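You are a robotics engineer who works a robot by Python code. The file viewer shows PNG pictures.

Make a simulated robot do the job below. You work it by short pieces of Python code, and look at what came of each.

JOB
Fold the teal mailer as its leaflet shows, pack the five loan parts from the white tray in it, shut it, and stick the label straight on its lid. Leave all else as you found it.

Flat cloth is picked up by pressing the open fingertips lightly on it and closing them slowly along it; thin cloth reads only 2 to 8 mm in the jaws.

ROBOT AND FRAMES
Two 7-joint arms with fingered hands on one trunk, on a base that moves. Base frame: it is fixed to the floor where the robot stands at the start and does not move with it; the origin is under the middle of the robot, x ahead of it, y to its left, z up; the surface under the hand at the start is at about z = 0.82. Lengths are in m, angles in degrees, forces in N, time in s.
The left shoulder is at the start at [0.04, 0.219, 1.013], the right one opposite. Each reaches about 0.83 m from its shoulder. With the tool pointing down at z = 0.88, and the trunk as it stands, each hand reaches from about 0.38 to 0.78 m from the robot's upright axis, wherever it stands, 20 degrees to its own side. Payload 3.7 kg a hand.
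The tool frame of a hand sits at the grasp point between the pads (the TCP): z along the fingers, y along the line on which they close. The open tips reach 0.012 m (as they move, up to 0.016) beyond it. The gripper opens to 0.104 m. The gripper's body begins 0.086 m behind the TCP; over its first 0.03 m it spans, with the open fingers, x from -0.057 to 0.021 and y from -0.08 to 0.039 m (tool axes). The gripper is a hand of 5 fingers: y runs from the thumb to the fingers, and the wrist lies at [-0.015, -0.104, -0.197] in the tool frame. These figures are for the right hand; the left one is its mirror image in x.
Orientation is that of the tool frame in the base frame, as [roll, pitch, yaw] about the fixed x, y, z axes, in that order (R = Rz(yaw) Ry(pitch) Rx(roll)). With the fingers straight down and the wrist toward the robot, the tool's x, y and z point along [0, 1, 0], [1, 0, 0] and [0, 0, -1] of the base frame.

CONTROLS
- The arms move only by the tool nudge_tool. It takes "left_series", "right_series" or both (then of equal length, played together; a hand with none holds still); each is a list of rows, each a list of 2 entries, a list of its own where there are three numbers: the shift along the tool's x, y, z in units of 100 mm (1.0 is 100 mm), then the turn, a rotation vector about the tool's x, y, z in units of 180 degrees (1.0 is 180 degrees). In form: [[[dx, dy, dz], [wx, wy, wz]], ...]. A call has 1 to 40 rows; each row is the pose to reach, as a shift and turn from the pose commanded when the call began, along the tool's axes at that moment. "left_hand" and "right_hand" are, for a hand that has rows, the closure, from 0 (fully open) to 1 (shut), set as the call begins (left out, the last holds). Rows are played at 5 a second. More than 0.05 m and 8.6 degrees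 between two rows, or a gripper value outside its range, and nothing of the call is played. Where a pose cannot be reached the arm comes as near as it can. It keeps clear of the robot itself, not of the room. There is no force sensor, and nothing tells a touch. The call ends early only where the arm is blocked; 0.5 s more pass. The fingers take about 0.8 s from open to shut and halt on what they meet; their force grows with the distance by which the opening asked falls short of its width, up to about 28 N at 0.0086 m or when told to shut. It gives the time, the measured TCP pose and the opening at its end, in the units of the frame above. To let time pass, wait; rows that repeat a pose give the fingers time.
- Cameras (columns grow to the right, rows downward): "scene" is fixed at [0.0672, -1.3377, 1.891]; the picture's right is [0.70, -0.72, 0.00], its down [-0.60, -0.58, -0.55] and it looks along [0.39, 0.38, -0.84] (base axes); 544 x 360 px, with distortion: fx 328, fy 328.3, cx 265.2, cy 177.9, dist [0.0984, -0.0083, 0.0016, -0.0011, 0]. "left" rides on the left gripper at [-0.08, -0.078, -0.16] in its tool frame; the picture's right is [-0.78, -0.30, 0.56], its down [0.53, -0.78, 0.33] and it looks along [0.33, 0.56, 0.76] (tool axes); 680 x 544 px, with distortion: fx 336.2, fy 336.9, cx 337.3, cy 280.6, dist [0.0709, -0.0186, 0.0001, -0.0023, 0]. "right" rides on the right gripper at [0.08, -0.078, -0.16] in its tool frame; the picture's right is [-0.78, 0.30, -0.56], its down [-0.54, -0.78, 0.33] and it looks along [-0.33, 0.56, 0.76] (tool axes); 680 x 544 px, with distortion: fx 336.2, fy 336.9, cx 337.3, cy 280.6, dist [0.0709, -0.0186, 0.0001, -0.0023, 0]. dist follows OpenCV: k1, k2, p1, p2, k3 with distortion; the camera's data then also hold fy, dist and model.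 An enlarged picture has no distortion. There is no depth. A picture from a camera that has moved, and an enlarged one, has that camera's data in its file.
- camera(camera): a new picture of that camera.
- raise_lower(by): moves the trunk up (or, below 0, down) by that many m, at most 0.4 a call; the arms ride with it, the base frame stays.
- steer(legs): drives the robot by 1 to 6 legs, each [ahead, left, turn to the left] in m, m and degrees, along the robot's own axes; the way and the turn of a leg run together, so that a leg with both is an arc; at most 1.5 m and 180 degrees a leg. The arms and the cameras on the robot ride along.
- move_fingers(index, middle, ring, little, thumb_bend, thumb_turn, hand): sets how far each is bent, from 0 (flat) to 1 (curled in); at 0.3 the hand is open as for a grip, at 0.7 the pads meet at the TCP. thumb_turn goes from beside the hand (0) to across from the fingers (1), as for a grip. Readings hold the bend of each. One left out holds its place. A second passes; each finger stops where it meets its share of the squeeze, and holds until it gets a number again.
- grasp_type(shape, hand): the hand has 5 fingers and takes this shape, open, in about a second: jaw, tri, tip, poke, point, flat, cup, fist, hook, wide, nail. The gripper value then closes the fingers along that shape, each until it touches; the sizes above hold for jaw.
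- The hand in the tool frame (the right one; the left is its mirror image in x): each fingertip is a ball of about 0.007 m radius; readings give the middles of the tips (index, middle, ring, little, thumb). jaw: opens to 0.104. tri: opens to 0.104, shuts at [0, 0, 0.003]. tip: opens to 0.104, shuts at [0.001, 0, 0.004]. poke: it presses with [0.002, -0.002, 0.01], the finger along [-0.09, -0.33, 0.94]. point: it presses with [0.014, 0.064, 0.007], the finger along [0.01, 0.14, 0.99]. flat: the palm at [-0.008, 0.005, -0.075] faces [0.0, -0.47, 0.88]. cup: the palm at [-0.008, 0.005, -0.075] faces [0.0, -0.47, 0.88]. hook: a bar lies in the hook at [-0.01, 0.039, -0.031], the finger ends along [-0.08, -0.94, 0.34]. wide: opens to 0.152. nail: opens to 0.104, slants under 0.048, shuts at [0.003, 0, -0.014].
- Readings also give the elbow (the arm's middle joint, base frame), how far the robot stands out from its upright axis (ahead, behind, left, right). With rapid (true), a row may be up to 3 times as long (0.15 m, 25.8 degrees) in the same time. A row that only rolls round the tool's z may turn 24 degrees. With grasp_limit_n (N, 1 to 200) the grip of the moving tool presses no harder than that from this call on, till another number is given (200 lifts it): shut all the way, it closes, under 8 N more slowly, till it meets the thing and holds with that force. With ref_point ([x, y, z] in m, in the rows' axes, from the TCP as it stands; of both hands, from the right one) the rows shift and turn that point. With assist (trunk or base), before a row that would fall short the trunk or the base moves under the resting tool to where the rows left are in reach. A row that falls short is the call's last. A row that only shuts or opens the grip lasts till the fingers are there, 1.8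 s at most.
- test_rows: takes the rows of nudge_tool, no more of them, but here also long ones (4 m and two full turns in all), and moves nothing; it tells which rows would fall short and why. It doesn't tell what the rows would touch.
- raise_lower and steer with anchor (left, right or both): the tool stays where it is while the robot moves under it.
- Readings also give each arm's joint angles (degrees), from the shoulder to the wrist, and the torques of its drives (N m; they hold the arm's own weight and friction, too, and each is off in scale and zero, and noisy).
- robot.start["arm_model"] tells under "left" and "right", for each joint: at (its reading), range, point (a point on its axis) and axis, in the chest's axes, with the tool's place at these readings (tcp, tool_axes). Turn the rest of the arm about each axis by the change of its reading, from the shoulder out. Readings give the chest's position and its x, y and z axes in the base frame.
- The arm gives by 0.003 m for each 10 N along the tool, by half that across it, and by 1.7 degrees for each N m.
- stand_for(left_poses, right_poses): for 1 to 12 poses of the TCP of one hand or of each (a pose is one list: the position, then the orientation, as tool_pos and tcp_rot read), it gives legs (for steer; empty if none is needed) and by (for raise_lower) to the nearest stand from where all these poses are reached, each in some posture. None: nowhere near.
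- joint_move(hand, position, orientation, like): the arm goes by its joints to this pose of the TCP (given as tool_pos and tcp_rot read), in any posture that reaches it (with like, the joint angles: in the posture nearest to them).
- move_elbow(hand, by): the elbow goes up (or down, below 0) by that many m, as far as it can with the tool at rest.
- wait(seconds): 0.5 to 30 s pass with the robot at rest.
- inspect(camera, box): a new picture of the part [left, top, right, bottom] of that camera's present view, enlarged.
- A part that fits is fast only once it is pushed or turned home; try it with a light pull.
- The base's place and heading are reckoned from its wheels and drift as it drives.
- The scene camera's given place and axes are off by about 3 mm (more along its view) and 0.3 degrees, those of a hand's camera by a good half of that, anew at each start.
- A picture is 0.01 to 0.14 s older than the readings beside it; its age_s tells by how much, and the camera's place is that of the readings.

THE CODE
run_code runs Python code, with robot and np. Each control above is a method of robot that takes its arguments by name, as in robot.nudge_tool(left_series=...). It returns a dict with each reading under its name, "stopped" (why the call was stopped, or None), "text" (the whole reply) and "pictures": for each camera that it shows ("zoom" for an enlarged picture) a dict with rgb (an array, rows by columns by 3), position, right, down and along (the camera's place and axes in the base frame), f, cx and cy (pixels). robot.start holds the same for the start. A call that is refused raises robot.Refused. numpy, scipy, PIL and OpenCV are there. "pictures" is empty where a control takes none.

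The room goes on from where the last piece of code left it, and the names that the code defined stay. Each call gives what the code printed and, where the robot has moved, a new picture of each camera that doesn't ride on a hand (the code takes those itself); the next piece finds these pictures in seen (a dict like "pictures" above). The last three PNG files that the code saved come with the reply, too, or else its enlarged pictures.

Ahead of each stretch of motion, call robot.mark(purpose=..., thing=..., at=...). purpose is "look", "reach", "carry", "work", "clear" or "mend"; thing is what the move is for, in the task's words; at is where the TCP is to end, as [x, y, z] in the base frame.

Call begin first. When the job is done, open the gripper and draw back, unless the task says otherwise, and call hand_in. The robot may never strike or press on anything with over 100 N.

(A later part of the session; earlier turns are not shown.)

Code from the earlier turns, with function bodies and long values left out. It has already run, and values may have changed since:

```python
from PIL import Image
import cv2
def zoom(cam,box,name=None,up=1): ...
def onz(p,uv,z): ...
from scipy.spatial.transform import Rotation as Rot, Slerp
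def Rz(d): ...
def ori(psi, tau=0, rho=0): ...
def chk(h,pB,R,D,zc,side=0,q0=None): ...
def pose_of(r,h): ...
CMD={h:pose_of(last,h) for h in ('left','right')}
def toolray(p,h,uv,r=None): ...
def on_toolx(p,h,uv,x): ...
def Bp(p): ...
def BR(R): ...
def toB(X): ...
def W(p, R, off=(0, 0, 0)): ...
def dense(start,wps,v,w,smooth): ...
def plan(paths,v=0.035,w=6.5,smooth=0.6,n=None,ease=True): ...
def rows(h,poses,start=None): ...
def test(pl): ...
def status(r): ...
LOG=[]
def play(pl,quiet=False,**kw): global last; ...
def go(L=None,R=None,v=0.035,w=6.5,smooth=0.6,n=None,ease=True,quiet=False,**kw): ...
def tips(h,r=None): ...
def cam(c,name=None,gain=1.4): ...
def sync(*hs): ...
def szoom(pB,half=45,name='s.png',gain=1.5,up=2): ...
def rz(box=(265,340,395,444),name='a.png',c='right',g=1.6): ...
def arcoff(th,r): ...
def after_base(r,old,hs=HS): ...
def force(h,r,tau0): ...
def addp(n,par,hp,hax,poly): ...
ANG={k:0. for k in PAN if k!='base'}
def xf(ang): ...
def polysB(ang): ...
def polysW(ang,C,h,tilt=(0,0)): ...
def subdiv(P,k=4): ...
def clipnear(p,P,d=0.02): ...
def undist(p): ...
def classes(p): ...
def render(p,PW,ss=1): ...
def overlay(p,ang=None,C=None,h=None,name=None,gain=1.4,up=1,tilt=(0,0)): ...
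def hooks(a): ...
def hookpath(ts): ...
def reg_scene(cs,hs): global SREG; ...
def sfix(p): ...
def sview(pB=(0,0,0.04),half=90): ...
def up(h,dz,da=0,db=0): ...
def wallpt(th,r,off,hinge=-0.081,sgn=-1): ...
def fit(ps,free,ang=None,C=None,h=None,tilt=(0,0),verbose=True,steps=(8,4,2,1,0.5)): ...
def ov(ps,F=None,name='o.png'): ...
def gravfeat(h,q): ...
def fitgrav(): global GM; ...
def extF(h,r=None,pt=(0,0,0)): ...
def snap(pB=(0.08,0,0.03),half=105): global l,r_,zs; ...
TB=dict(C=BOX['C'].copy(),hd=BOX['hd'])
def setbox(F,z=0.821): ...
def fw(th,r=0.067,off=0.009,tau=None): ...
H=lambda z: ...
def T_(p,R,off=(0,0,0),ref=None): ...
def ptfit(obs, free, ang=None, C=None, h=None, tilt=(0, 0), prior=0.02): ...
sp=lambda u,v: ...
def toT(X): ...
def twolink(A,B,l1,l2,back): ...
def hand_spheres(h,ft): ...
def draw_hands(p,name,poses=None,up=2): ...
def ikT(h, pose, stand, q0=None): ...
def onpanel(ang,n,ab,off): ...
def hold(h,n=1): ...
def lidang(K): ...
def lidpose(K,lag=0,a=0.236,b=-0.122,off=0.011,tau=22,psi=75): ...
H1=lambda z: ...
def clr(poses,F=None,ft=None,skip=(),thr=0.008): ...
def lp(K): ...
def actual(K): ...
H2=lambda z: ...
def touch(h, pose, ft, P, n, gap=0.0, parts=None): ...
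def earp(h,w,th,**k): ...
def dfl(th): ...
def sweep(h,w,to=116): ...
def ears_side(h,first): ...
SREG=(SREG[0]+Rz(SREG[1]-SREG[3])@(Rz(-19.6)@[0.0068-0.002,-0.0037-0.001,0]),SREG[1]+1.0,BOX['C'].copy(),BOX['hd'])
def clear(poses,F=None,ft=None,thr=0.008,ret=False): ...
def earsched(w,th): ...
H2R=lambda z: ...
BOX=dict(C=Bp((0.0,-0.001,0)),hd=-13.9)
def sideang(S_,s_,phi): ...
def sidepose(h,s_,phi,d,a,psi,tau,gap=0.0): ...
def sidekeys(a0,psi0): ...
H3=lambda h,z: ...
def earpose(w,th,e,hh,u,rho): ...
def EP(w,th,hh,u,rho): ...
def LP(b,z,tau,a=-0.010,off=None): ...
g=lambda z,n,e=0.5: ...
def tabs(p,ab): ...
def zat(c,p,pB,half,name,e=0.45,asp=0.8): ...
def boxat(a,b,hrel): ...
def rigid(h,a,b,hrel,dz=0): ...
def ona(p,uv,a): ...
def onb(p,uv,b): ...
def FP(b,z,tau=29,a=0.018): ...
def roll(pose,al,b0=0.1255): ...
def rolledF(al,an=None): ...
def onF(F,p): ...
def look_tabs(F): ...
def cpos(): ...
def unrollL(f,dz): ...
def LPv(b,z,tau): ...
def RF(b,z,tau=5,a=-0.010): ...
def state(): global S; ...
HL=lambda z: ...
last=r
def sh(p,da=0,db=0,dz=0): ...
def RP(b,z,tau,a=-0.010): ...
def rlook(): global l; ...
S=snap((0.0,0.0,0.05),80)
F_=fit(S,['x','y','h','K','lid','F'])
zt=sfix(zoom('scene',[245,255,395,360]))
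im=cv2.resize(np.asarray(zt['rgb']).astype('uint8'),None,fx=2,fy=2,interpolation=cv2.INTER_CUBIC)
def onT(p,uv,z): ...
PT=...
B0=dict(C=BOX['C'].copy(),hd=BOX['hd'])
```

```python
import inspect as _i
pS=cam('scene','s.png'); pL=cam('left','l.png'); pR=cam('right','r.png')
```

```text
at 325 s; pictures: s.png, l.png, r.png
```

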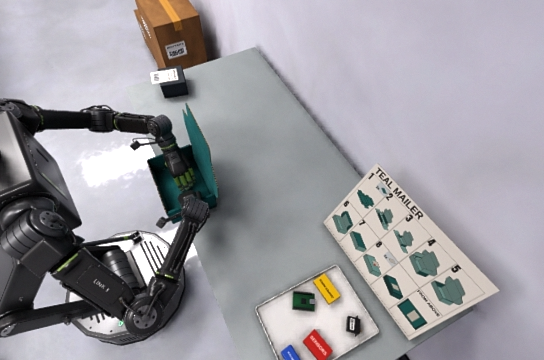

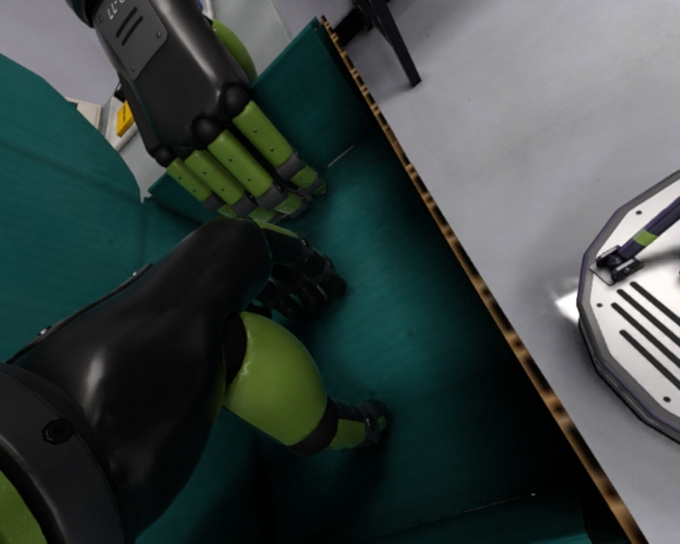

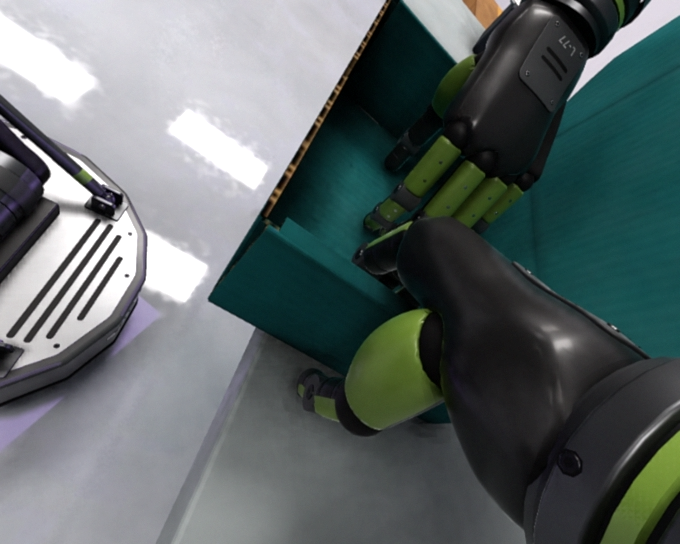

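```python
print('leg',np.round(toT(onz(pL,np.array([415.,82]),0.0)),3))
print({h:np.round(toB(CMD[h][0])*1000,1) for h in CMD})
st=(-0.428,-0.1,1.15,4.6)
Lp=W((-0.05,0.225,0.135),ori(-75))
print(ikT('left',Lp,st))
B0=dict(BOX)
for a in (0.05,0.08,0.11):
  for sb in ((-0.40,-0.45,1.15,0),(-0.40,-0.50,1.15,0),(-0.42,-0.45,1.15,-5)):
    boxat(a,-0.42,0)
    print(a,sb)
    for nm,p in [('servo',T_((0.241,-0.825,0.012),ori(46))),('rear',W((0.036,0.084,0.015),ori(0,15))),('front',W((-0.038,0.045,0.015),ori(90))),('wing',W((0.06,-0.15,0.2),ori(100,0,-35))),('liddown',W((-0.02,-0.114,0.14),ori(90,0,-60))),('liddown2',W((-0.02,-0.114,0.14),ori(90,0,-45)))]:
        print('   ',nm,ikT('right',p,sb))
BOX.update(B0)
```

```text
leg [[-0.303 -1.395 -0.821]]
{'left': array([-7.2, 32.6,  2. ]), 'right': array([ -15.4, -119.4,   18.5])}
err 0.000 mg  27 q [ 66  58 -60 117 100 -71 -29] elbz 1.09 wrist [0.39 0.26 1.15]
0.05 (-0.4, -0.45, 1.15, 0)
    servo err 0.000 mg  23 q [ 67  31 -34  25  77 -71 -68] elbz 1.06 wrist [ 0.58 -0.46  1.03]
    rear err 0.000 mg  19 q [ 43  -4 -68  91 -10 -91  68] elbz 0.92 wrist [0.33 0.1  1.  ]
    front err 0.000 mg  41 q [ 60  18 -73  94  76 -63 -23] elbz 1.00 wrist [ 0.43 -0.03  1.03]
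    wing err 0.000 mg  36 q [ 68  49 -53 108  90 -64 -59] elbz 1.08 wrist [ 0.43 -0.24  1.19]
    liddown err 0.000 mg   3 q [ 30  47 -44 141  27 -56 -37] elbz 0.96 wrist [ 0.27 -0.19  1.07]
    liddown2 err 0.000 mg   8 q [ 49  51 -53 136  48 -60 -28] elbz 1.02 wrist [ 0.3  -0.19  1.11]
0.05 (-0.4, -0.5, 1.15, 0)
    servo err 0.000 mg  38 q [ 62  33 -40  40  79 -68 -55] elbz 1.03 wrist [ 0.58 -0.41  1.03]
    rear err 0.000 mg  12 q [ 52 -11 -78  80  -3 -90  78] elbz 0.96 wrist [0.33 0.15 1.  ]
    front err 0.000 mg  33 q [ 62  10 -76  87  74 -62 -20] elbz 1.01 wrist [0.43 0.02 1.03]
    wing err 0.000 mg  36 q [ 72  42 -58 108  84 -63 -52] elbz 1.08 wrist [ 0.43 -0.19  1.19]
    liddown err 0.000 mg   5 q [ 37  38 -54 139  19 -63 -31] elbz 0.95 wrist [ 0.27 -0.14  1.07]
    liddown2 err 0.000 mg  10 q [ 56  41 -63 134  40 -64 -20] elbz 1.02 wrist [ 0.3  -0.14  1.11]
0.05 (-0.42, -0.45, 1.15, -5)
    servo err 0.032 mg  17 q [ 70  22 -37  19  75 -69 -69] elbz 1.07 wrist [ 0.61 -0.39  1.03]
    rear err 0.000 mg  16 q [ 52  -7 -77  82   0 -86  75] elbz 0.96 wrist [0.34 0.13 1.  ]
    front err 0.000 mg  33 q [ 63  10 -74  84  80 -64 -30] elbz 1.01 wrist [0.45 0.01 1.03]
    wing err 0.000 mg  46 q [ 71  39 -56  98  90 -66 -65] elbz 1.08 wrist [ 0.47 -0.2   1.19]
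    liddown err 0.000 mg  11 q [ 37  41 -48 133  32 -54 -42] elbz 0.96 wrist [ 0.3  -0.16  1.07]
    liddown2 err 0.000 mg  16 q [ 54  43 -57 128  51 -58 -34] elbz 1.02 wrist [ 0.34 -0.16  1.11]
0.08 (-0.4, -0.45, 1.15, 0)
    servo err 0.000 mg  23 q [ 67  31 -34  25  77 -71 -68] elbz 1.06 wrist [ 0.58 -0.46  1.03]
    rear err 0.000 mg  20 q [ 50  -3 -72  85  -3 -87  73] elbz 0.95 wrist [0.36 0.1  1.  ]
    front err 0.000 mg  39 q [ 61  16 -72  86  79 -64 -29] elbz 1.01 wrist [ 0.46 -0.03  1.03]
    wing err 0.000 mg  44 q [ 69  45 -53 100  91 -66 -64] elbz 1.08 wrist [ 0.46 -0.24  1.19]
    liddown err 0.000 mg   9 q [ 33  46 -44 135  31 -54 -40] elbz 0.96 wrist [ 0.3  -0.19  1.07]
    liddown2 err 0.000 mg  14 q [ 50  48 -53 130  51 -58 -33] elbz 1.02 wrist [ 0.33 -0.19  1.11]
0.08 (-0.4, -0.5, 1.15, 0)
    servo err 0.000 mg  38 q [ 62  33 -40  40  79 -68 -55] elbz 1.03 wrist [ 0.58 -0.41  1.03]
    rear err 0.000 mg  12 q [ 57 -11 -80  74   3 -85  80] elbz 0.98 wrist [0.36 0.15 1.  ]
    front err 0.000 mg  31 q [ 63   8 -74  80  77 -62 -27] elbz 1.01 wrist [0.46 0.02 1.03]
    wing err 0.000 mg  44 q [ 72  39 -58 100  86 -64 -57] elbz 1.08 wrist [ 0.46 -0.19  1.19]
    liddown err 0.000 mg  11 q [ 39  37 -53 133  23 -60 -34] elbz 0.96 wrist [ 0.3  -0.14  1.07]
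    liddown2 err 0.000 mg  16 q [ 56  40 -61 128  44 -62 -25] elbz 1.02 wrist [ 0.33 -0.14  1.11]
0.08 (-0.42, -0.45, 1.15, -5)
    servo err 0.032 mg  17 q [ 70  22 -37  19  75 -69 -69] elbz 1.07 wrist [ 0.61 -0.39  1.03]
    rear err 0.000 mg  15 q [ 57  -8 -79  76   4 -81  76] elbz 0.98 wrist [0.37 0.13 1.  ]
    front err 0.000 mg  30 q [ 64   7 -73  75  83 -64 -37] elbz 1.02 wrist [0.48 0.01 1.03]
    wing err 0.000 mg  48 q [ 72  35 -55  90  91 -67 -70] elbz 1.08 wrist [ 0.5  -0.2   1.19]
    liddown err 0.000 mg  17 q [ 39  39 -48 127  36 -52 -46] elbz 0.96 wrist [ 0.33 -0.16  1.07]
    liddown2 err 0.000 mg  23 q [ 55  40 -56 121  54 -57 -39] elbz 1.02 wrist [ 0.37 -0.16  1.11]
0.11 (-0.4, -0.45, 1.15, 0)
    servo err 0.000 mg  23 q [ 67  31 -34  25  77 -71 -68] elbz 1.06 wrist [ 0.58 -0.46  1.03]
    rear err 0.000 mg  19 q [ 55  -4 -75  78   2 -82  75] elbz 0.97 wrist [0.39 0.1  1.  ]
    front err 0.000 mg  36 q [ 63  13 -70  78  82 -64 -35] elbz 1.01 wrist [ 0.49 -0.03  1.03]
    wing err 0.000 mg  48 q [ 70  41 -53  92  91 -67 -69] elbz 1.08 wrist [ 0.49 -0.24  1.19]
    liddown err 0.000 mg  15 q [ 36  44 -44 129  35 -52 -44] elbz 0.97 wrist [ 0.33 -0.19  1.07]
    liddown2 err 0.000 mg  21 q [ 52  46 -53 123  54 -57 -38] elbz 1.02 wrist [ 0.36 -0.19  1.11]
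0.11 (-0.4, -0.5, 1.15, 0)
    servo err 0.000 mg  38 q [ 62  33 -40  40  79 -68 -55] elbz 1.03 wrist [ 0.58 -0.41  1.03]
    rear err 0.000 mg  11 q [ 60 -12 -80  67   6 -80  80] elbz 1.00 wrist [0.39 0.15 1.  ]
    front err 0.000 mg  28 q [ 65   5 -73  71  81 -62 -33] elbz 1.02 wrist [0.49 0.02 1.03]
    wing err 0.000 mg  50 q [ 73  35 -57  92  86 -65 -62] elbz 1.08 wrist [ 0.49 -0.19  1.19]
    liddown err 0.000 mg  17 q [ 41  36 -52 127  27 -57 -37] elbz 0.96 wrist [ 0.33 -0.14  1.07]
    liddown2 err 0.000 mg  23 q [ 57  38 -59 121  47 -60 -30] elbz 1.02 wrist [ 0.36 -0.14  1.11]
0.11 (-0.42, -0.45, 1.15, -5)
    servo err 0.032 mg  17 q [ 70  22 -37  19  75 -69 -69] elbz 1.07 wrist [ 0.61 -0.39  1.03]
    rear err 0.000 mg  13 q [ 60 -10 -80  68   7 -75  75] elbz 1.00 wrist [0.4  0.13 1.  ]
    front err 0.000 mg  27 q [ 65   4 -72  65  85 -65 -43] elbz 1.02 wrist [0.51 0.01 1.03]
    wing err 0.000 mg  47 q [ 74  30 -55  81  91 -68 -75] elbz 1.08 wrist [ 0.53 -0.2   1.19]
    liddown err 0.000 mg  23 q [ 42  37 -49 121  39 -50 -49] elbz 0.97 wrist [ 0.36 -0.16  1.07]
    liddown2 err 0.000 mg  30 q [ 56  38 -56 114  57 -56 -44] elbz 1.02 wrist [ 0.4  -0.15  1.11]
at 325 s; pictures: none, as the robot has not moved
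```

```python
for a,b in ((0.10,-0.43),(0.10,-0.40),(0.06,-0.3)):
    print(a,b,ikT('right',T_((a-0.008,b-0.1215,0.04),ori(90)),st))
print(ikT('left',T_((0.0,0.13,0.135),ori(-70)),st))
print(tips('left'),tips('right'))
```

```text
0.1 -0.43 err 0.000 mg  17 q [  67   54  -57   33  106  -98 -108] elbz 1.08 wrist [ 0.49 -0.6   1.06]
0.1 -0.4 err 0.000 mg  21 q [  64   56  -57   45  109  -94 -100] elbz 1.08 wrist [ 0.49 -0.57  1.06]
0.06 -0.3 err 0.000 mg  33 q [ 50  63 -49  79 109 -82 -78] elbz 1.06 wrist [ 0.46 -0.46  1.06]
err 0.000 mg  38 q [ 66  58 -58 106 100 -72 -32] elbz 1.09 wrist [0.43 0.3  1.15]
[[-0.0092 -0.0071  0.0097]
 [ 0.0088 -0.0047  0.0113]
 [ 0.0253 -0.0053  0.012 ]
 [ 0.0407 -0.0072  0.0267]
 [-0.0077  0.0726  0.0106]] [[-0.0191 -0.0949  0.0095]
 [-0.0025 -0.0955  0.0102]
 [ 0.0129 -0.0955  0.0133]
 [ 0.0291 -0.0938  0.0256]
 [-0.0143 -0.143   0.0101]]
at 325 s; pictures: none, as the robot has not moved
```

```python
sync('right')
Lw=[W((-0.010,0.04,0.105),ori(-88)), T_((0.0,0.085,0.14),ori(-74))]
Rw=[W((-0.010,-0.1215,0.04),ori(90))]
pl=plan({'left':Lw,'right':Rw},v=0.035)
print(len(pl['left']))
for i in range(len(pl['left'])): print(i,clr({h:pl[h][i] for h in pl},skip=('table','base')))
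robot.mark(purpose='clear',thing='teal mailer',at=list(map(float,Lw[-1][0])))
r=play(pl)
print(tips('right'))
```

```text
10
0 r.palm/sR:8 r.palm/rR:4 r.palm/iR:4
1 r.palm/rR:6 r.palm/iR:6
2 
3 
4 
5 
6 
7 
8 
9 
t=328.2 
  l B [  4.5 226.  139. ] err [ 2.3  0.8 -1. ] 0.4deg gap 0.062 q [ 51  41 -33 106  87 -91 -29] elb z 1.0043
  r B [ -11.5 -120.6   38.8] err [-1.5  0.9 -1.2] 0.8deg gap 0.0329 q [ 32  53 -33 114  87 -79 -41] elb z 0.9888
[[-0.0168 -0.0972  0.0341]
 [-0.0007 -0.0995  0.0352]
 [ 0.0153 -0.0973  0.0378]
 [ 0.0315 -0.0951  0.05  ]
 [-0.0116 -0.1451  0.0364]]
at 328 s; pictures: scene
```

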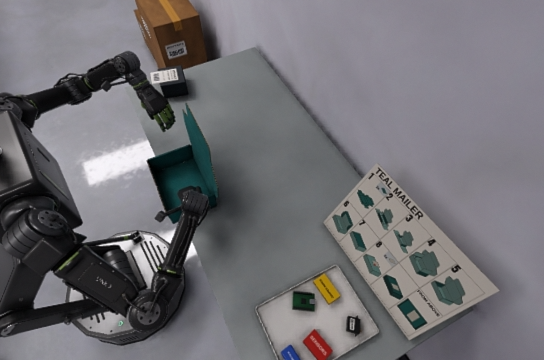

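```python
S=snap(); F=fit(S,['x','y','h','lid']) if False else None
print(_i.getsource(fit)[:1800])
g(S[0],'l.png',0.6); ov(S)
```

```text
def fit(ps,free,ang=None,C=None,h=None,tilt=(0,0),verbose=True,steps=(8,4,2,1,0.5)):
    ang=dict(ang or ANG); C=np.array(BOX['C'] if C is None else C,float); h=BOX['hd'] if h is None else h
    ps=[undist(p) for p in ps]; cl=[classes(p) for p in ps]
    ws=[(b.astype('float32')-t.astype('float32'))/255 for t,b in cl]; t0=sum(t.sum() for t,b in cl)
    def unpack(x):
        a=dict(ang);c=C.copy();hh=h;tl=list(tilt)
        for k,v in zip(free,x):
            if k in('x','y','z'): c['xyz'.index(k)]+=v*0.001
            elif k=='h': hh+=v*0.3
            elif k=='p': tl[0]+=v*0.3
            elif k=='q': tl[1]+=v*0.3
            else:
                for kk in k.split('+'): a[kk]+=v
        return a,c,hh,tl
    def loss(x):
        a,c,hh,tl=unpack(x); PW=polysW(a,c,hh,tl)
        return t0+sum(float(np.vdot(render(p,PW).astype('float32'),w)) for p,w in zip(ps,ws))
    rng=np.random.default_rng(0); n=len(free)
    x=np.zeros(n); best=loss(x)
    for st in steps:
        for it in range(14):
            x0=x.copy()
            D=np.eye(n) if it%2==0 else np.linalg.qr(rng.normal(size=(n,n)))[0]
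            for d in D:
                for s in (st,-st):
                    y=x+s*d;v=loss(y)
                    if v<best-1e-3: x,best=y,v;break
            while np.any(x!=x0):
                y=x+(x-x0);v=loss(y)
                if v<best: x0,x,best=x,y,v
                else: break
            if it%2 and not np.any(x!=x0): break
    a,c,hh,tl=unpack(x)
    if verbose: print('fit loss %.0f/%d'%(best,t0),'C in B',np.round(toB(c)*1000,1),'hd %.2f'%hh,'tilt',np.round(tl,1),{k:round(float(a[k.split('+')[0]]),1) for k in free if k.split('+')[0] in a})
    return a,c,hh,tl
at 328 s; pictures: l.png, o.png
```

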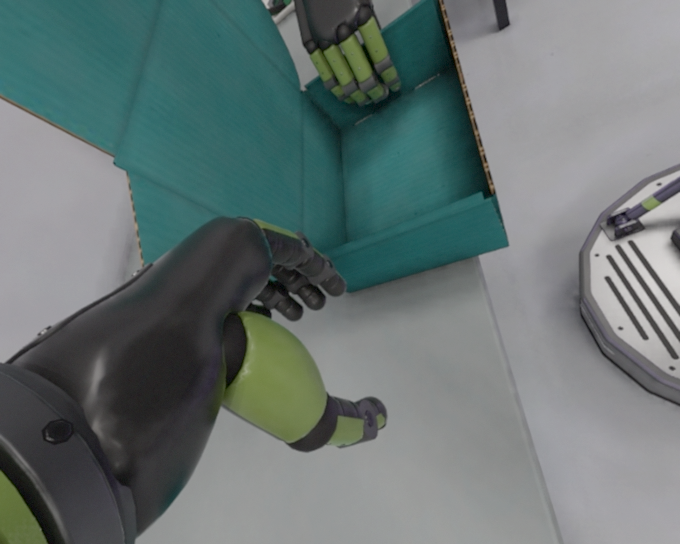

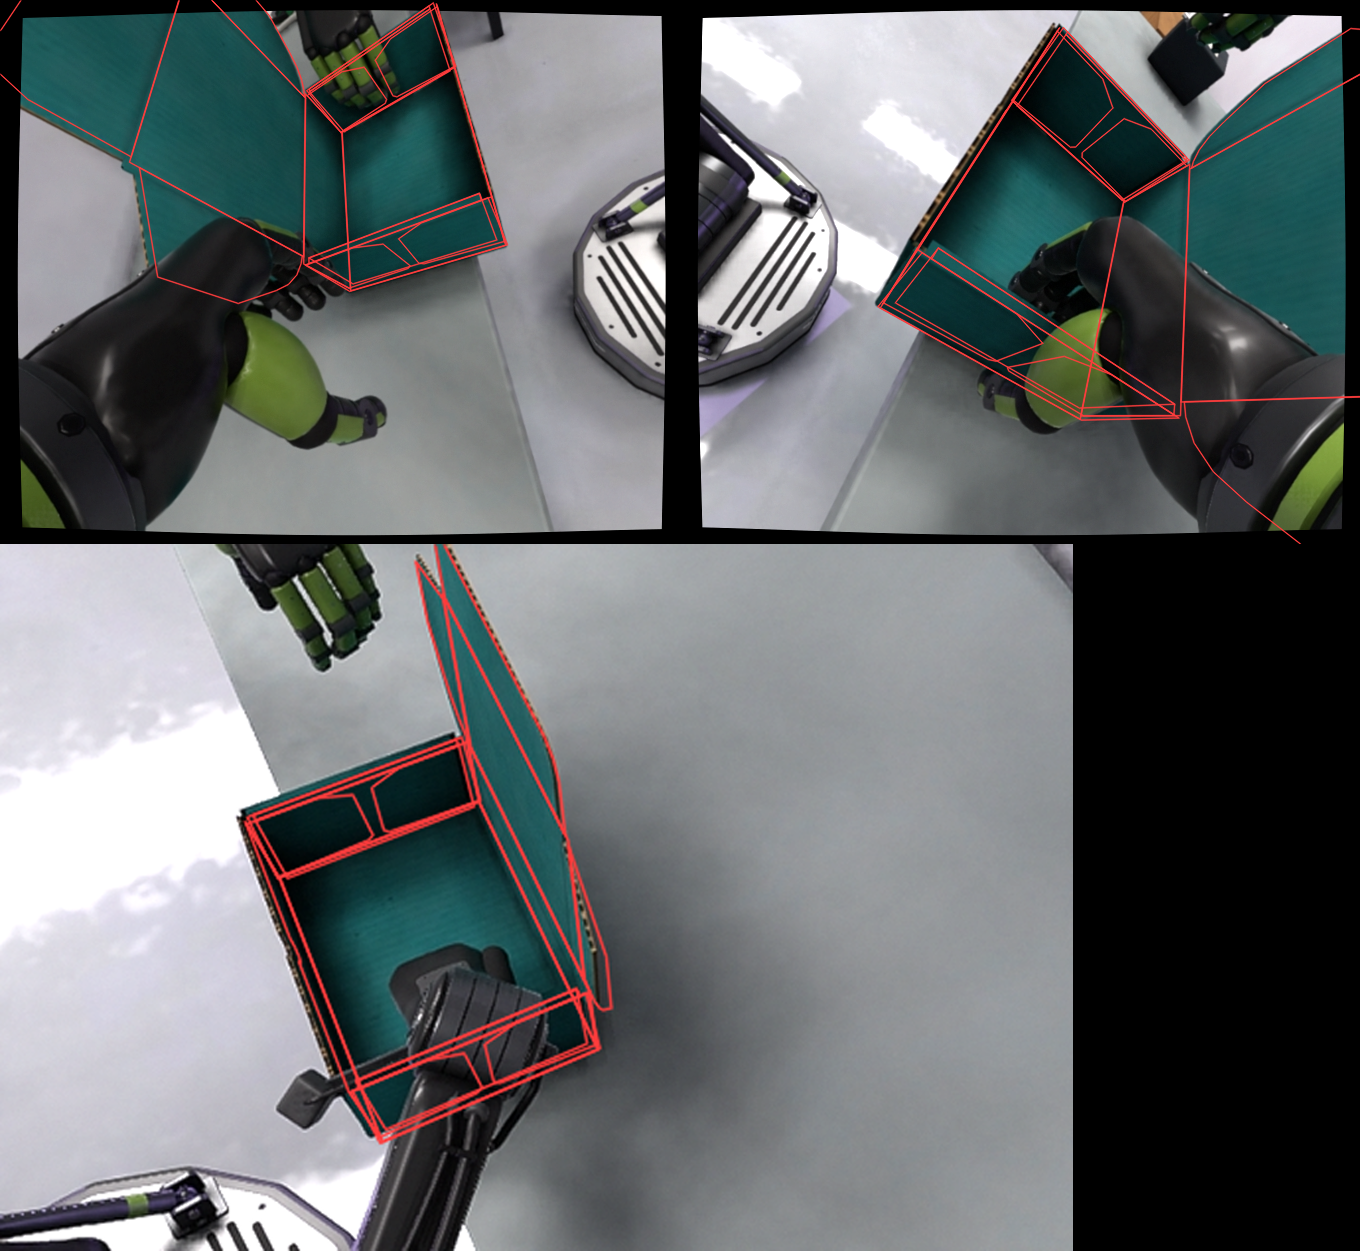

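```python
robot.mark(purpose='reach',thing='teal mailer',at=list(map(float,CMD['right'][0])))
r=play({'right':hold('right',1)},right_hand=1.0,grasp_limit_n=14)
print(tips('right'),extF('right'))
tgt=rigid('right',0.10,-0.43,0.0,dz=0.001); mid=rigid('right',0.055,-0.22,-1.5,dz=0.001)
pl=plan({'right':[mid,tgt]},v=0.03,smooth=1.5); print(len(pl['right']),test(pl))
```

```text
t=329.9 
  l B [  4.5 225.9 138.9] err [ 2.4  0.7 -1.1] 0.4deg gap 0.062 q [ 51  41 -33 106  87 -91 -29] elb z 1.003
  r B [ -11.5 -120.7   38.8] err [-1.5  0.8 -1.2] 0.8deg gap 0.0075 q [ 32  53 -33 114  88 -79 -41] elb z 0.9888
[[-0.0174 -0.1125  0.0358]
 [-0.0003 -0.1127  0.0341]
 [ 0.0156 -0.1144  0.0387]
 [ 0.0318 -0.1144  0.0506]
 [-0.0117 -0.1338  0.0358]] [ 0.4  0.8 -1.4]
12 every row is in reach
right fingertips at the last pose, as now bent (base frame): [[0.304, -1.073, 0.86], [0.32, -1.078, 0.859], [0.335, -1.083, 0.863], [0.35, -1.089, 0.875], [0.303, -1.095, 0.86]]
at 330 s; pictures: scene
```

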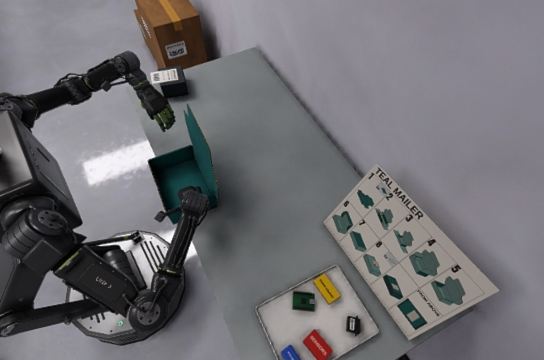

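```python
robot.mark(purpose='carry',thing='teal mailer',at=list(map(float,tgt[0])))
r=play(pl,quiet=True); boxat(0.10,-0.43,0.0); status(r)
S=snap(); F=fit(S,['x','y','h','lid']); ov(S,F)
```

```text
t=332.8 
  l B [-97.9 514.8 138.3] err [ 2.1 -0.2 -1.7] 0.4deg gap 0.062 q [ 51  41 -33 106  87 -91 -29] elb z 1.0081
  r B [ -10.8 -121.2   40.6] err [-0.8  0.3 -0.4] 0.8deg gap 0.0042 q [  59   51  -33   38   88 -105 -104] elb z 1.0608
fit loss 4969/118675 C in B [10.8  3.1  0. ] hd -22.85 tilt [0 0] {'lid': -0.3}
at 333 s; pictures: scene, o.png
```

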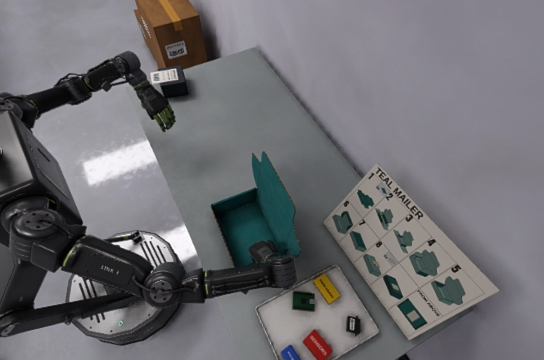

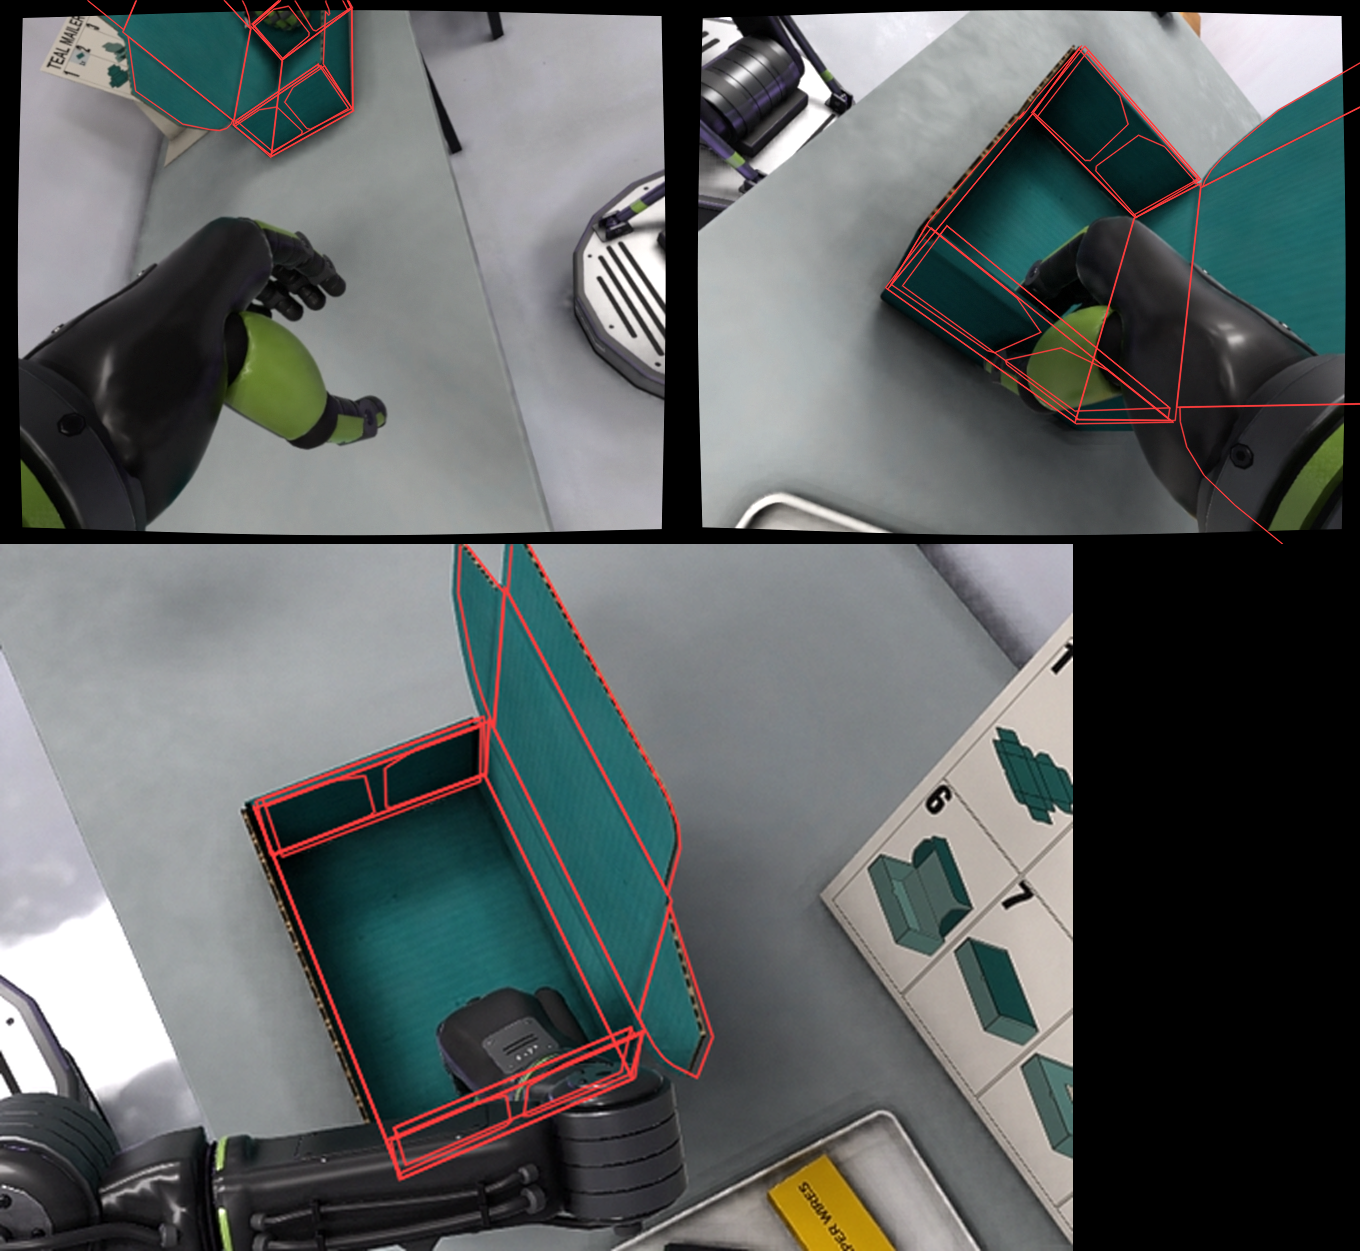

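```python
setbox(F); print(toT(BOX['C']),BOX['hd']-TB['hd'])
od=last['robot x, y, heading']; 
def stand_now():
    o=last['robot x, y, heading']; t=toT(np.array([o[0],o[1],0.821])); return (t[0],t[1],last['chest position'][2],o[2]-TB['hd'])
s0=stand_now(); s1=(-0.40,-0.46,s0[2],0.0); print(s0)
def pre(pose,s0,s1):
    c0=TB['C']+Rz(TB['hd'])@[s0[0],s0[1],0]; c1=TB['C']+Rz(TB['hd'])@[s1[0],s1[1],0]; Rd=Rz(s0[3]-s1[3])
    return (c0+Rd@(pose[0]-c1),Rd@pose[1])
Lpark=W((-0.04,0.235,0.14),ori(-75)); Rpark=T_((0.085,-0.80,0.14),ori(10))
Lp=pre(Lpark,s0,s1); Rp=pre(Rpark,s0,s1)
print(toT(Lp[0]),toT(Rp[0]),toB(Rp[0]))
for nm,h,p in [('Lpark','left',Lpark),('Rpark','right',Rpark),('servo','right',T_((0.241,-0.825,0.012),ori(46))),('rear','right',W((0.036,0.084,0.015),ori(0,15))),('front','right',W((-0.038,0.045,0.015),ori(90))),('wing','right',W((0.06,-0.15,0.2),ori(100,0,-35))),('liddown','right',W((-0.02,-0.114,0.14),ori(90,0,-60))),('wingL','left',W((0.06,0.15,0.2),ori(-100,0,35))),('liddownL','left',W((-0.02,0.114,0.14),ori(-90,0,60)))]:
    print(nm,ikT(h,p,s1))
p0=CMD['right']
Rw=[sh(p0,-0.003,0,0.07),(0.5*(p0[0]+Rp[0])+[0,0,0.05],Rot.from_matrix(p0[1]).as_matrix()),Rp]
Rw=[sh(p0,-0.003,0,0.072),Rp]
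pl=plan({'left':[Lp],'right':Rw},v=0.035,w=8)
print(len(pl['left']),test(pl))
ftO={'right':[[0.006,0.025,0.003],[-0.011,0.025,0.004],[-0.028,0.025,0],[-0.043,0.027,-0.015],[0,-0.026,0.002]]}
for i in range(len(pl['left'])): print(i,clr({h:pl[h][i] for h in pl},ft=ftO,thr=0.02))
```

```text
[ 0.1108 -0.4269  0.    ] -5.7894264667879405
(np.float64(-0.42795525247223554), np.float64(-0.10047144809061505), 1.1491, 4.559999999999999)
[0.0436 0.2089 0.14  ] [ 0.0825 -0.4008  0.14  ] [-0.0307  0.0231  0.14  ]
Lpark err 0.000 mg  33 q [ 71  56 -60  84 109 -82 -55] elbz 1.10 wrist [0.49 0.38 1.16]
Rpark err 0.000 mg  33 q [ 55  73 -48 111  69 -68  25] elbz 1.10 wrist [ 0.38 -0.37  1.16]
servo err 0.000 mg  27 q [ 65  32 -36  29  79 -71 -64] elbz 1.05 wrist [ 0.58 -0.45  1.03]
rear err 0.000 mg  17 q [ 57  -6 -75  73   2 -85  79] elbz 0.98 wrist [0.4  0.11 1.  ]
front err 0.000 mg  36 q [ 63  13 -71  79  77 -63 -27] elbz 1.01 wrist [ 0.48 -0.02  1.03]
wing err 0.000 mg  45 q [ 70  44 -55  99  86 -64 -58] elbz 1.08 wrist [ 0.46 -0.23  1.19]
liddown err 0.000 mg  11 q [ 35  40 -45 133  24 -60 -36] elbz 0.95 wrist [ 0.31 -0.17  1.07]
wingL err 0.000 mg  41 q [ 70  42 -49  82  99 -74 -85] elbz 1.08 wrist [0.52 0.3  1.19]
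liddownL err 0.000 mg  20 q [ 32  54 -35 124  61 -41 -66] elbz 0.99 wrist [0.35 0.27 1.07]
13 every row is in reach
left fingertips at the last pose, as now bent (base frame): [[0.479, -0.38, 0.956], [0.496, -0.381, 0.956], [0.513, -0.382, 0.959], [0.528, -0.386, 0.973], [0.49, -0.303, 0.956]]
right fingertips at the last pose, as now bent (base frame): [[0.353, -0.93, 0.957], [0.351, -0.947, 0.958], [0.35, -0.963, 0.961], [0.348, -0.977, 0.973], [0.333, -0.935, 0.958]]
0 r.index/eFR:12 r.middle/eFR:15 r.middle/eKR:15 r.ring/eKR:16 r.little/eKR:19 r.index/sR:15 r.middle/sR:16 r.ring/sR:18 r.thumb/sR:18 r.index/rR:18 r.ring/rR:20 r.little/rR:16 r.index/iR:9 r.middle/iR:10 r.ring/iR:12 r.little/iR:16
1 r.index/eFR:19 r.index/sR:17 r.middle/sR:18 r.thumb/sR:19 r.index/rR:11 r.middle/rR:12 r.ring/rR:16 r.thumb/rR:19 r.index/iR:11 r.middle/iR:12 r.ring/iR:16
2 
3 
4 
5 
6 
7 
8 
9 
10 
11 
12
at 333 s; pictures: scene
```

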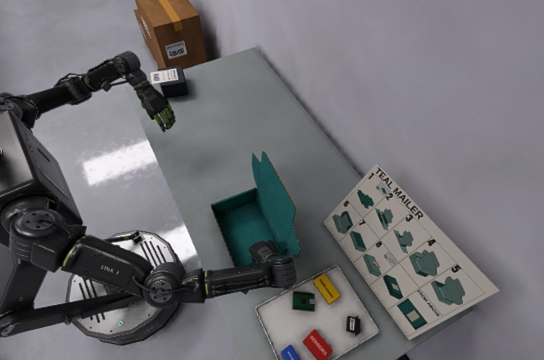

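```python
robot.mark(purpose='clear',thing='teal mailer',at=list(map(float,Rp[0])))
pl2={h:[CMD[h]]+pl[h] for h in pl}
r=play(pl2,right_hand=0.55)
s0=stand_now()
d=Rz(-s0[3])@np.array([s1[0]-s0[0],s1[1]-s0[1],0]); print(d,s1[3]-s0[3])
S=snap(); F=fit(S,['x','y','h','lid']); ov(S,F)
```

```text
t=337.1 
  l B [-128.6  625.9  138.9] err [ 2.3  0.1 -1.1] 0.1deg gap 0.062 q [ 55  46 -30  84  92 -98 -53] elb z 1.0314
  r B [-30.7  26.4 140.2] err [0.  3.3 0.2] 0.4deg gap 0.0462 q [ 42  66 -28 112  64 -77  22] elb z 1.0582
[-0.0007 -0.3606  0.    ] -4.559999999999999
fit loss 3748/182550 C in B [-3.3 -2.3  0. ] hd -22.90 tilt [0 0] {'lid': -0.5}
at 337 s; pictures: scene, o.png
```

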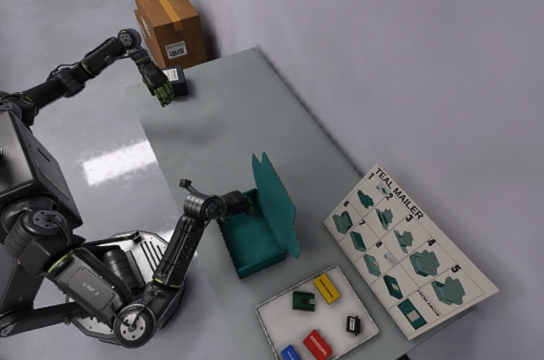

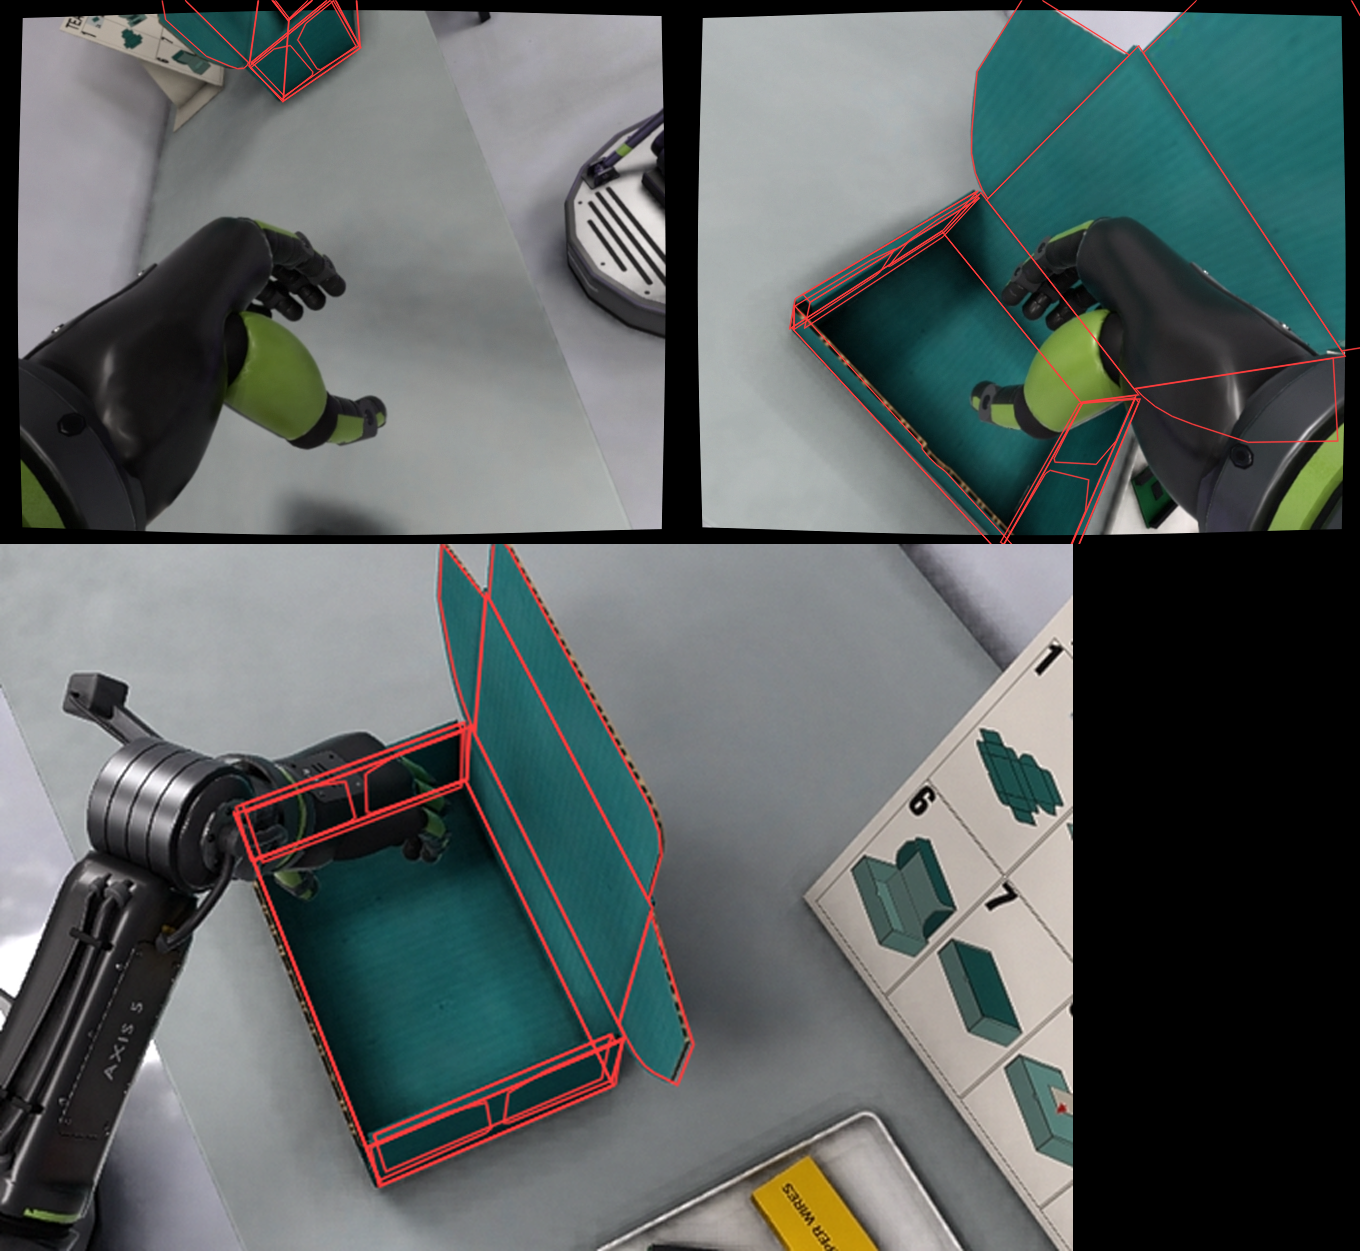

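```python
setbox(F)
p,R=T_((0.0,0.085,0.14),ori(-74))
cc=dict(position=p+R@[-0.08,-0.078,-0.16],right=R@[-0.78,-0.30,0.56],down=R@[0.53,-0.78,0.33],along=R@[0.33,0.56,0.76],f=336.2,cx=337.3,cy=280.6)
for uv in ((457,150),(494,38)):
    v=cc['along']+cc['right']*(uv[0]-337.3)/336.2+cc['down']*(uv[1]-280.6)/336.9
    print(np.round(toT(cc['position']-v*cc['position'][2]/v[2]),3))
print(last['stands out'])
```

```text
[-0.016 -0.898 -0.821]
[-0.282 -1.376 -0.821]
[0.562, 0.354, 0.514, 0.582]
at 337 s; pictures: none, as the robot has not moved
```

```python
robot.mark(purpose='reach',thing='loan parts',at=list(map(float,Rpark[0])))
old=last['robot x, y, heading']
r=robot.steer(legs=[[0.0136,-0.3603,-4.56]]); last=r; LOG.append(r); after_base(r,old); status(r); print(stand_now())
r=robot.grasp_type(shape='tri',hand='right'); last=r; LOG.append(r); status(r); print(r['right_fingertips'])
S=snap(); F=fit([S[0],S[1]],['x','y','h','lid']); ov(S,F); g(S[1],'r.png',0.7)
```

```text
t=340.0 
  l B [-34.6 237.8 138.4] err [ 4.  -1.7 -1.6] 0.4deg gap 0.062 q [ 55  46 -30  84  92 -97 -53] elb z 1.0311
  r B [  17.5 -368.3  139.2] err [ 1.9  0.8 -0.8] 0.8deg gap 0.0462 q [ 43  66 -28 111  65 -78  22] elb z 1.0567
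(np.float64(-0.4006594562091666), np.float64(-0.45904137084817853), 1.1472, 0.16000000000000014)
t=340.9 
  l B [-34.1 239.2 138.3] err [ 4.5 -0.3 -1.7] 0.3deg gap 0.062 q [ 55  46 -30  84  92 -97 -53] elb z 1.0311
  r B [  16.6 -367.3  140.5] err [1.  1.8 0.5] 0.9deg gap 0.0971 q [ 43  66 -28 111  65 -78  22] elb z 1.0567
[[0.0087, 0.0582, 0.0037], [-0.0088, 0.059, 0.0037], [-0.0245, -0.0076, -0.0512], [-0.0364, -0.009, -0.0576], [0.0001, -0.0588, 0.0015]]
fit loss 6967/93058 C in B [ 5.6 -2.9  0. ] hd -22.59 tilt [0 0] {'lid': -2.0}
at 343 s; pictures: scene, o.png, r.png
```

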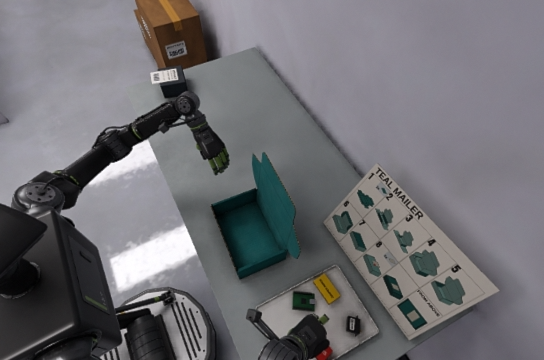

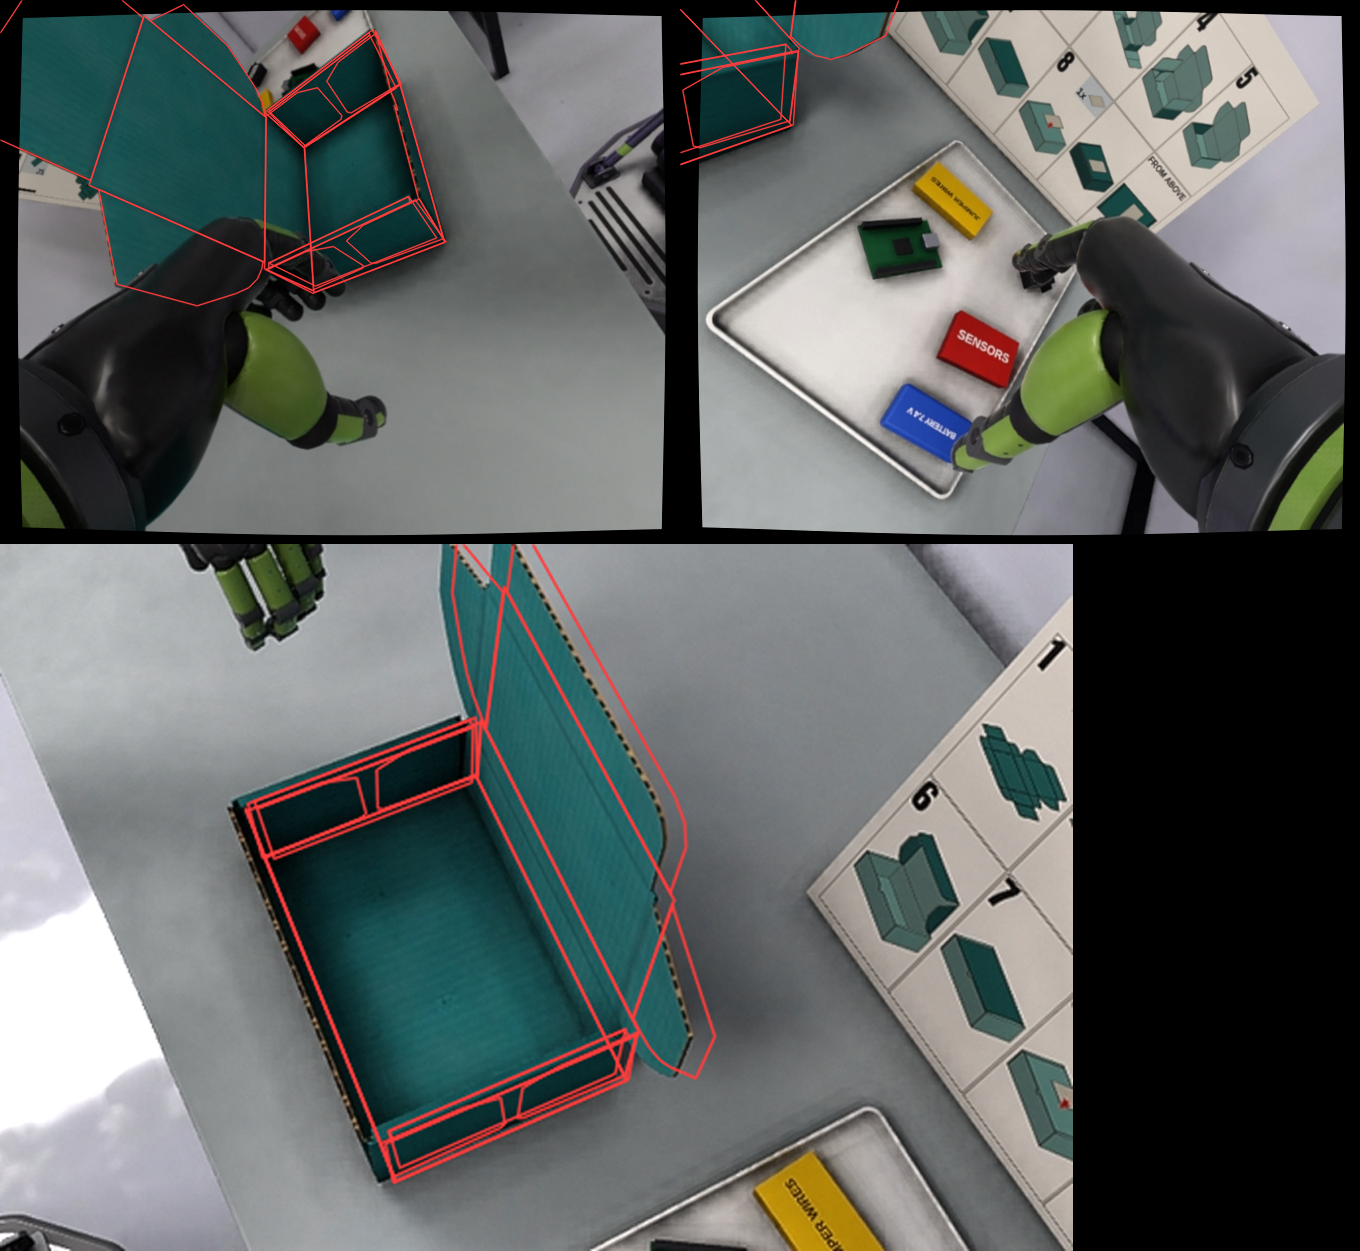

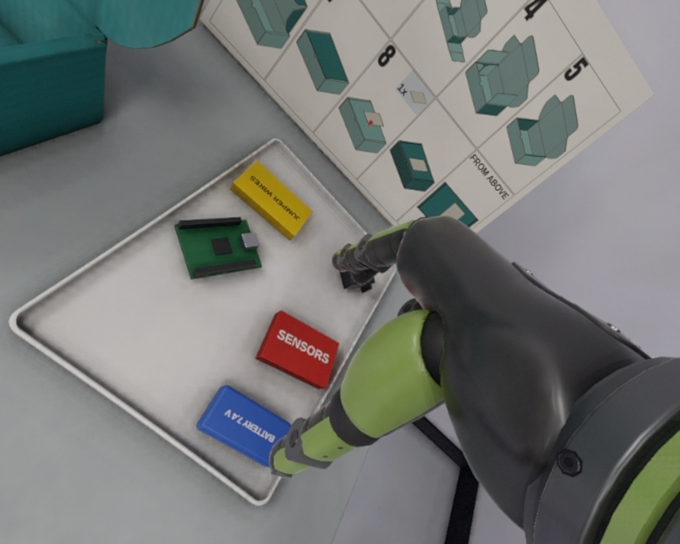

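```python
print(SREG)
def drift(F):
    global SREG
    Rd=Rz(F[2]-BOX['hd']); C1=np.array(F[1]); C1[2]=0.821; C0=BOX['C'].copy(); dh=F[2]-BOX['hd']
    T=lambda X: C1+Rd@(np.array(X)-C0)
    TB['C']=T(TB['C']); TB['hd']+=dh
    SREG=(SREG[0],SREG[1],T(SREG[2]),SREG[3]+dh); setbox(F)
F2=fit([S[0],S[1]],['x','y','z','h','lid'])
F3=fit([S[0]],['x','y','h','lid'])
zr1=zoom('right',[150,130,400,330],'z1.png'); zr2=zoom('right',[170,290,420,490],'z2.png')
print(zr1['rgb'].shape)
```

```text
(array([ 0.3592, -0.5745,  0.818 ]), np.float64(-18.33886193548481), array([ 0.365 , -0.5674,  0.821 ]), -19.05)
fit loss 6954/93058 C in B [ 5.2 -3.9  0.1] hd -22.80 tilt [0 0] {'lid': -2.6}
fit loss 474/72106 C in B [ 5.  -4.1  0. ] hd -22.49 tilt [0 0] {'lid': -2.6}
(545, 680, 3)
at 346 s; pictures: z1.png, z2.png
```

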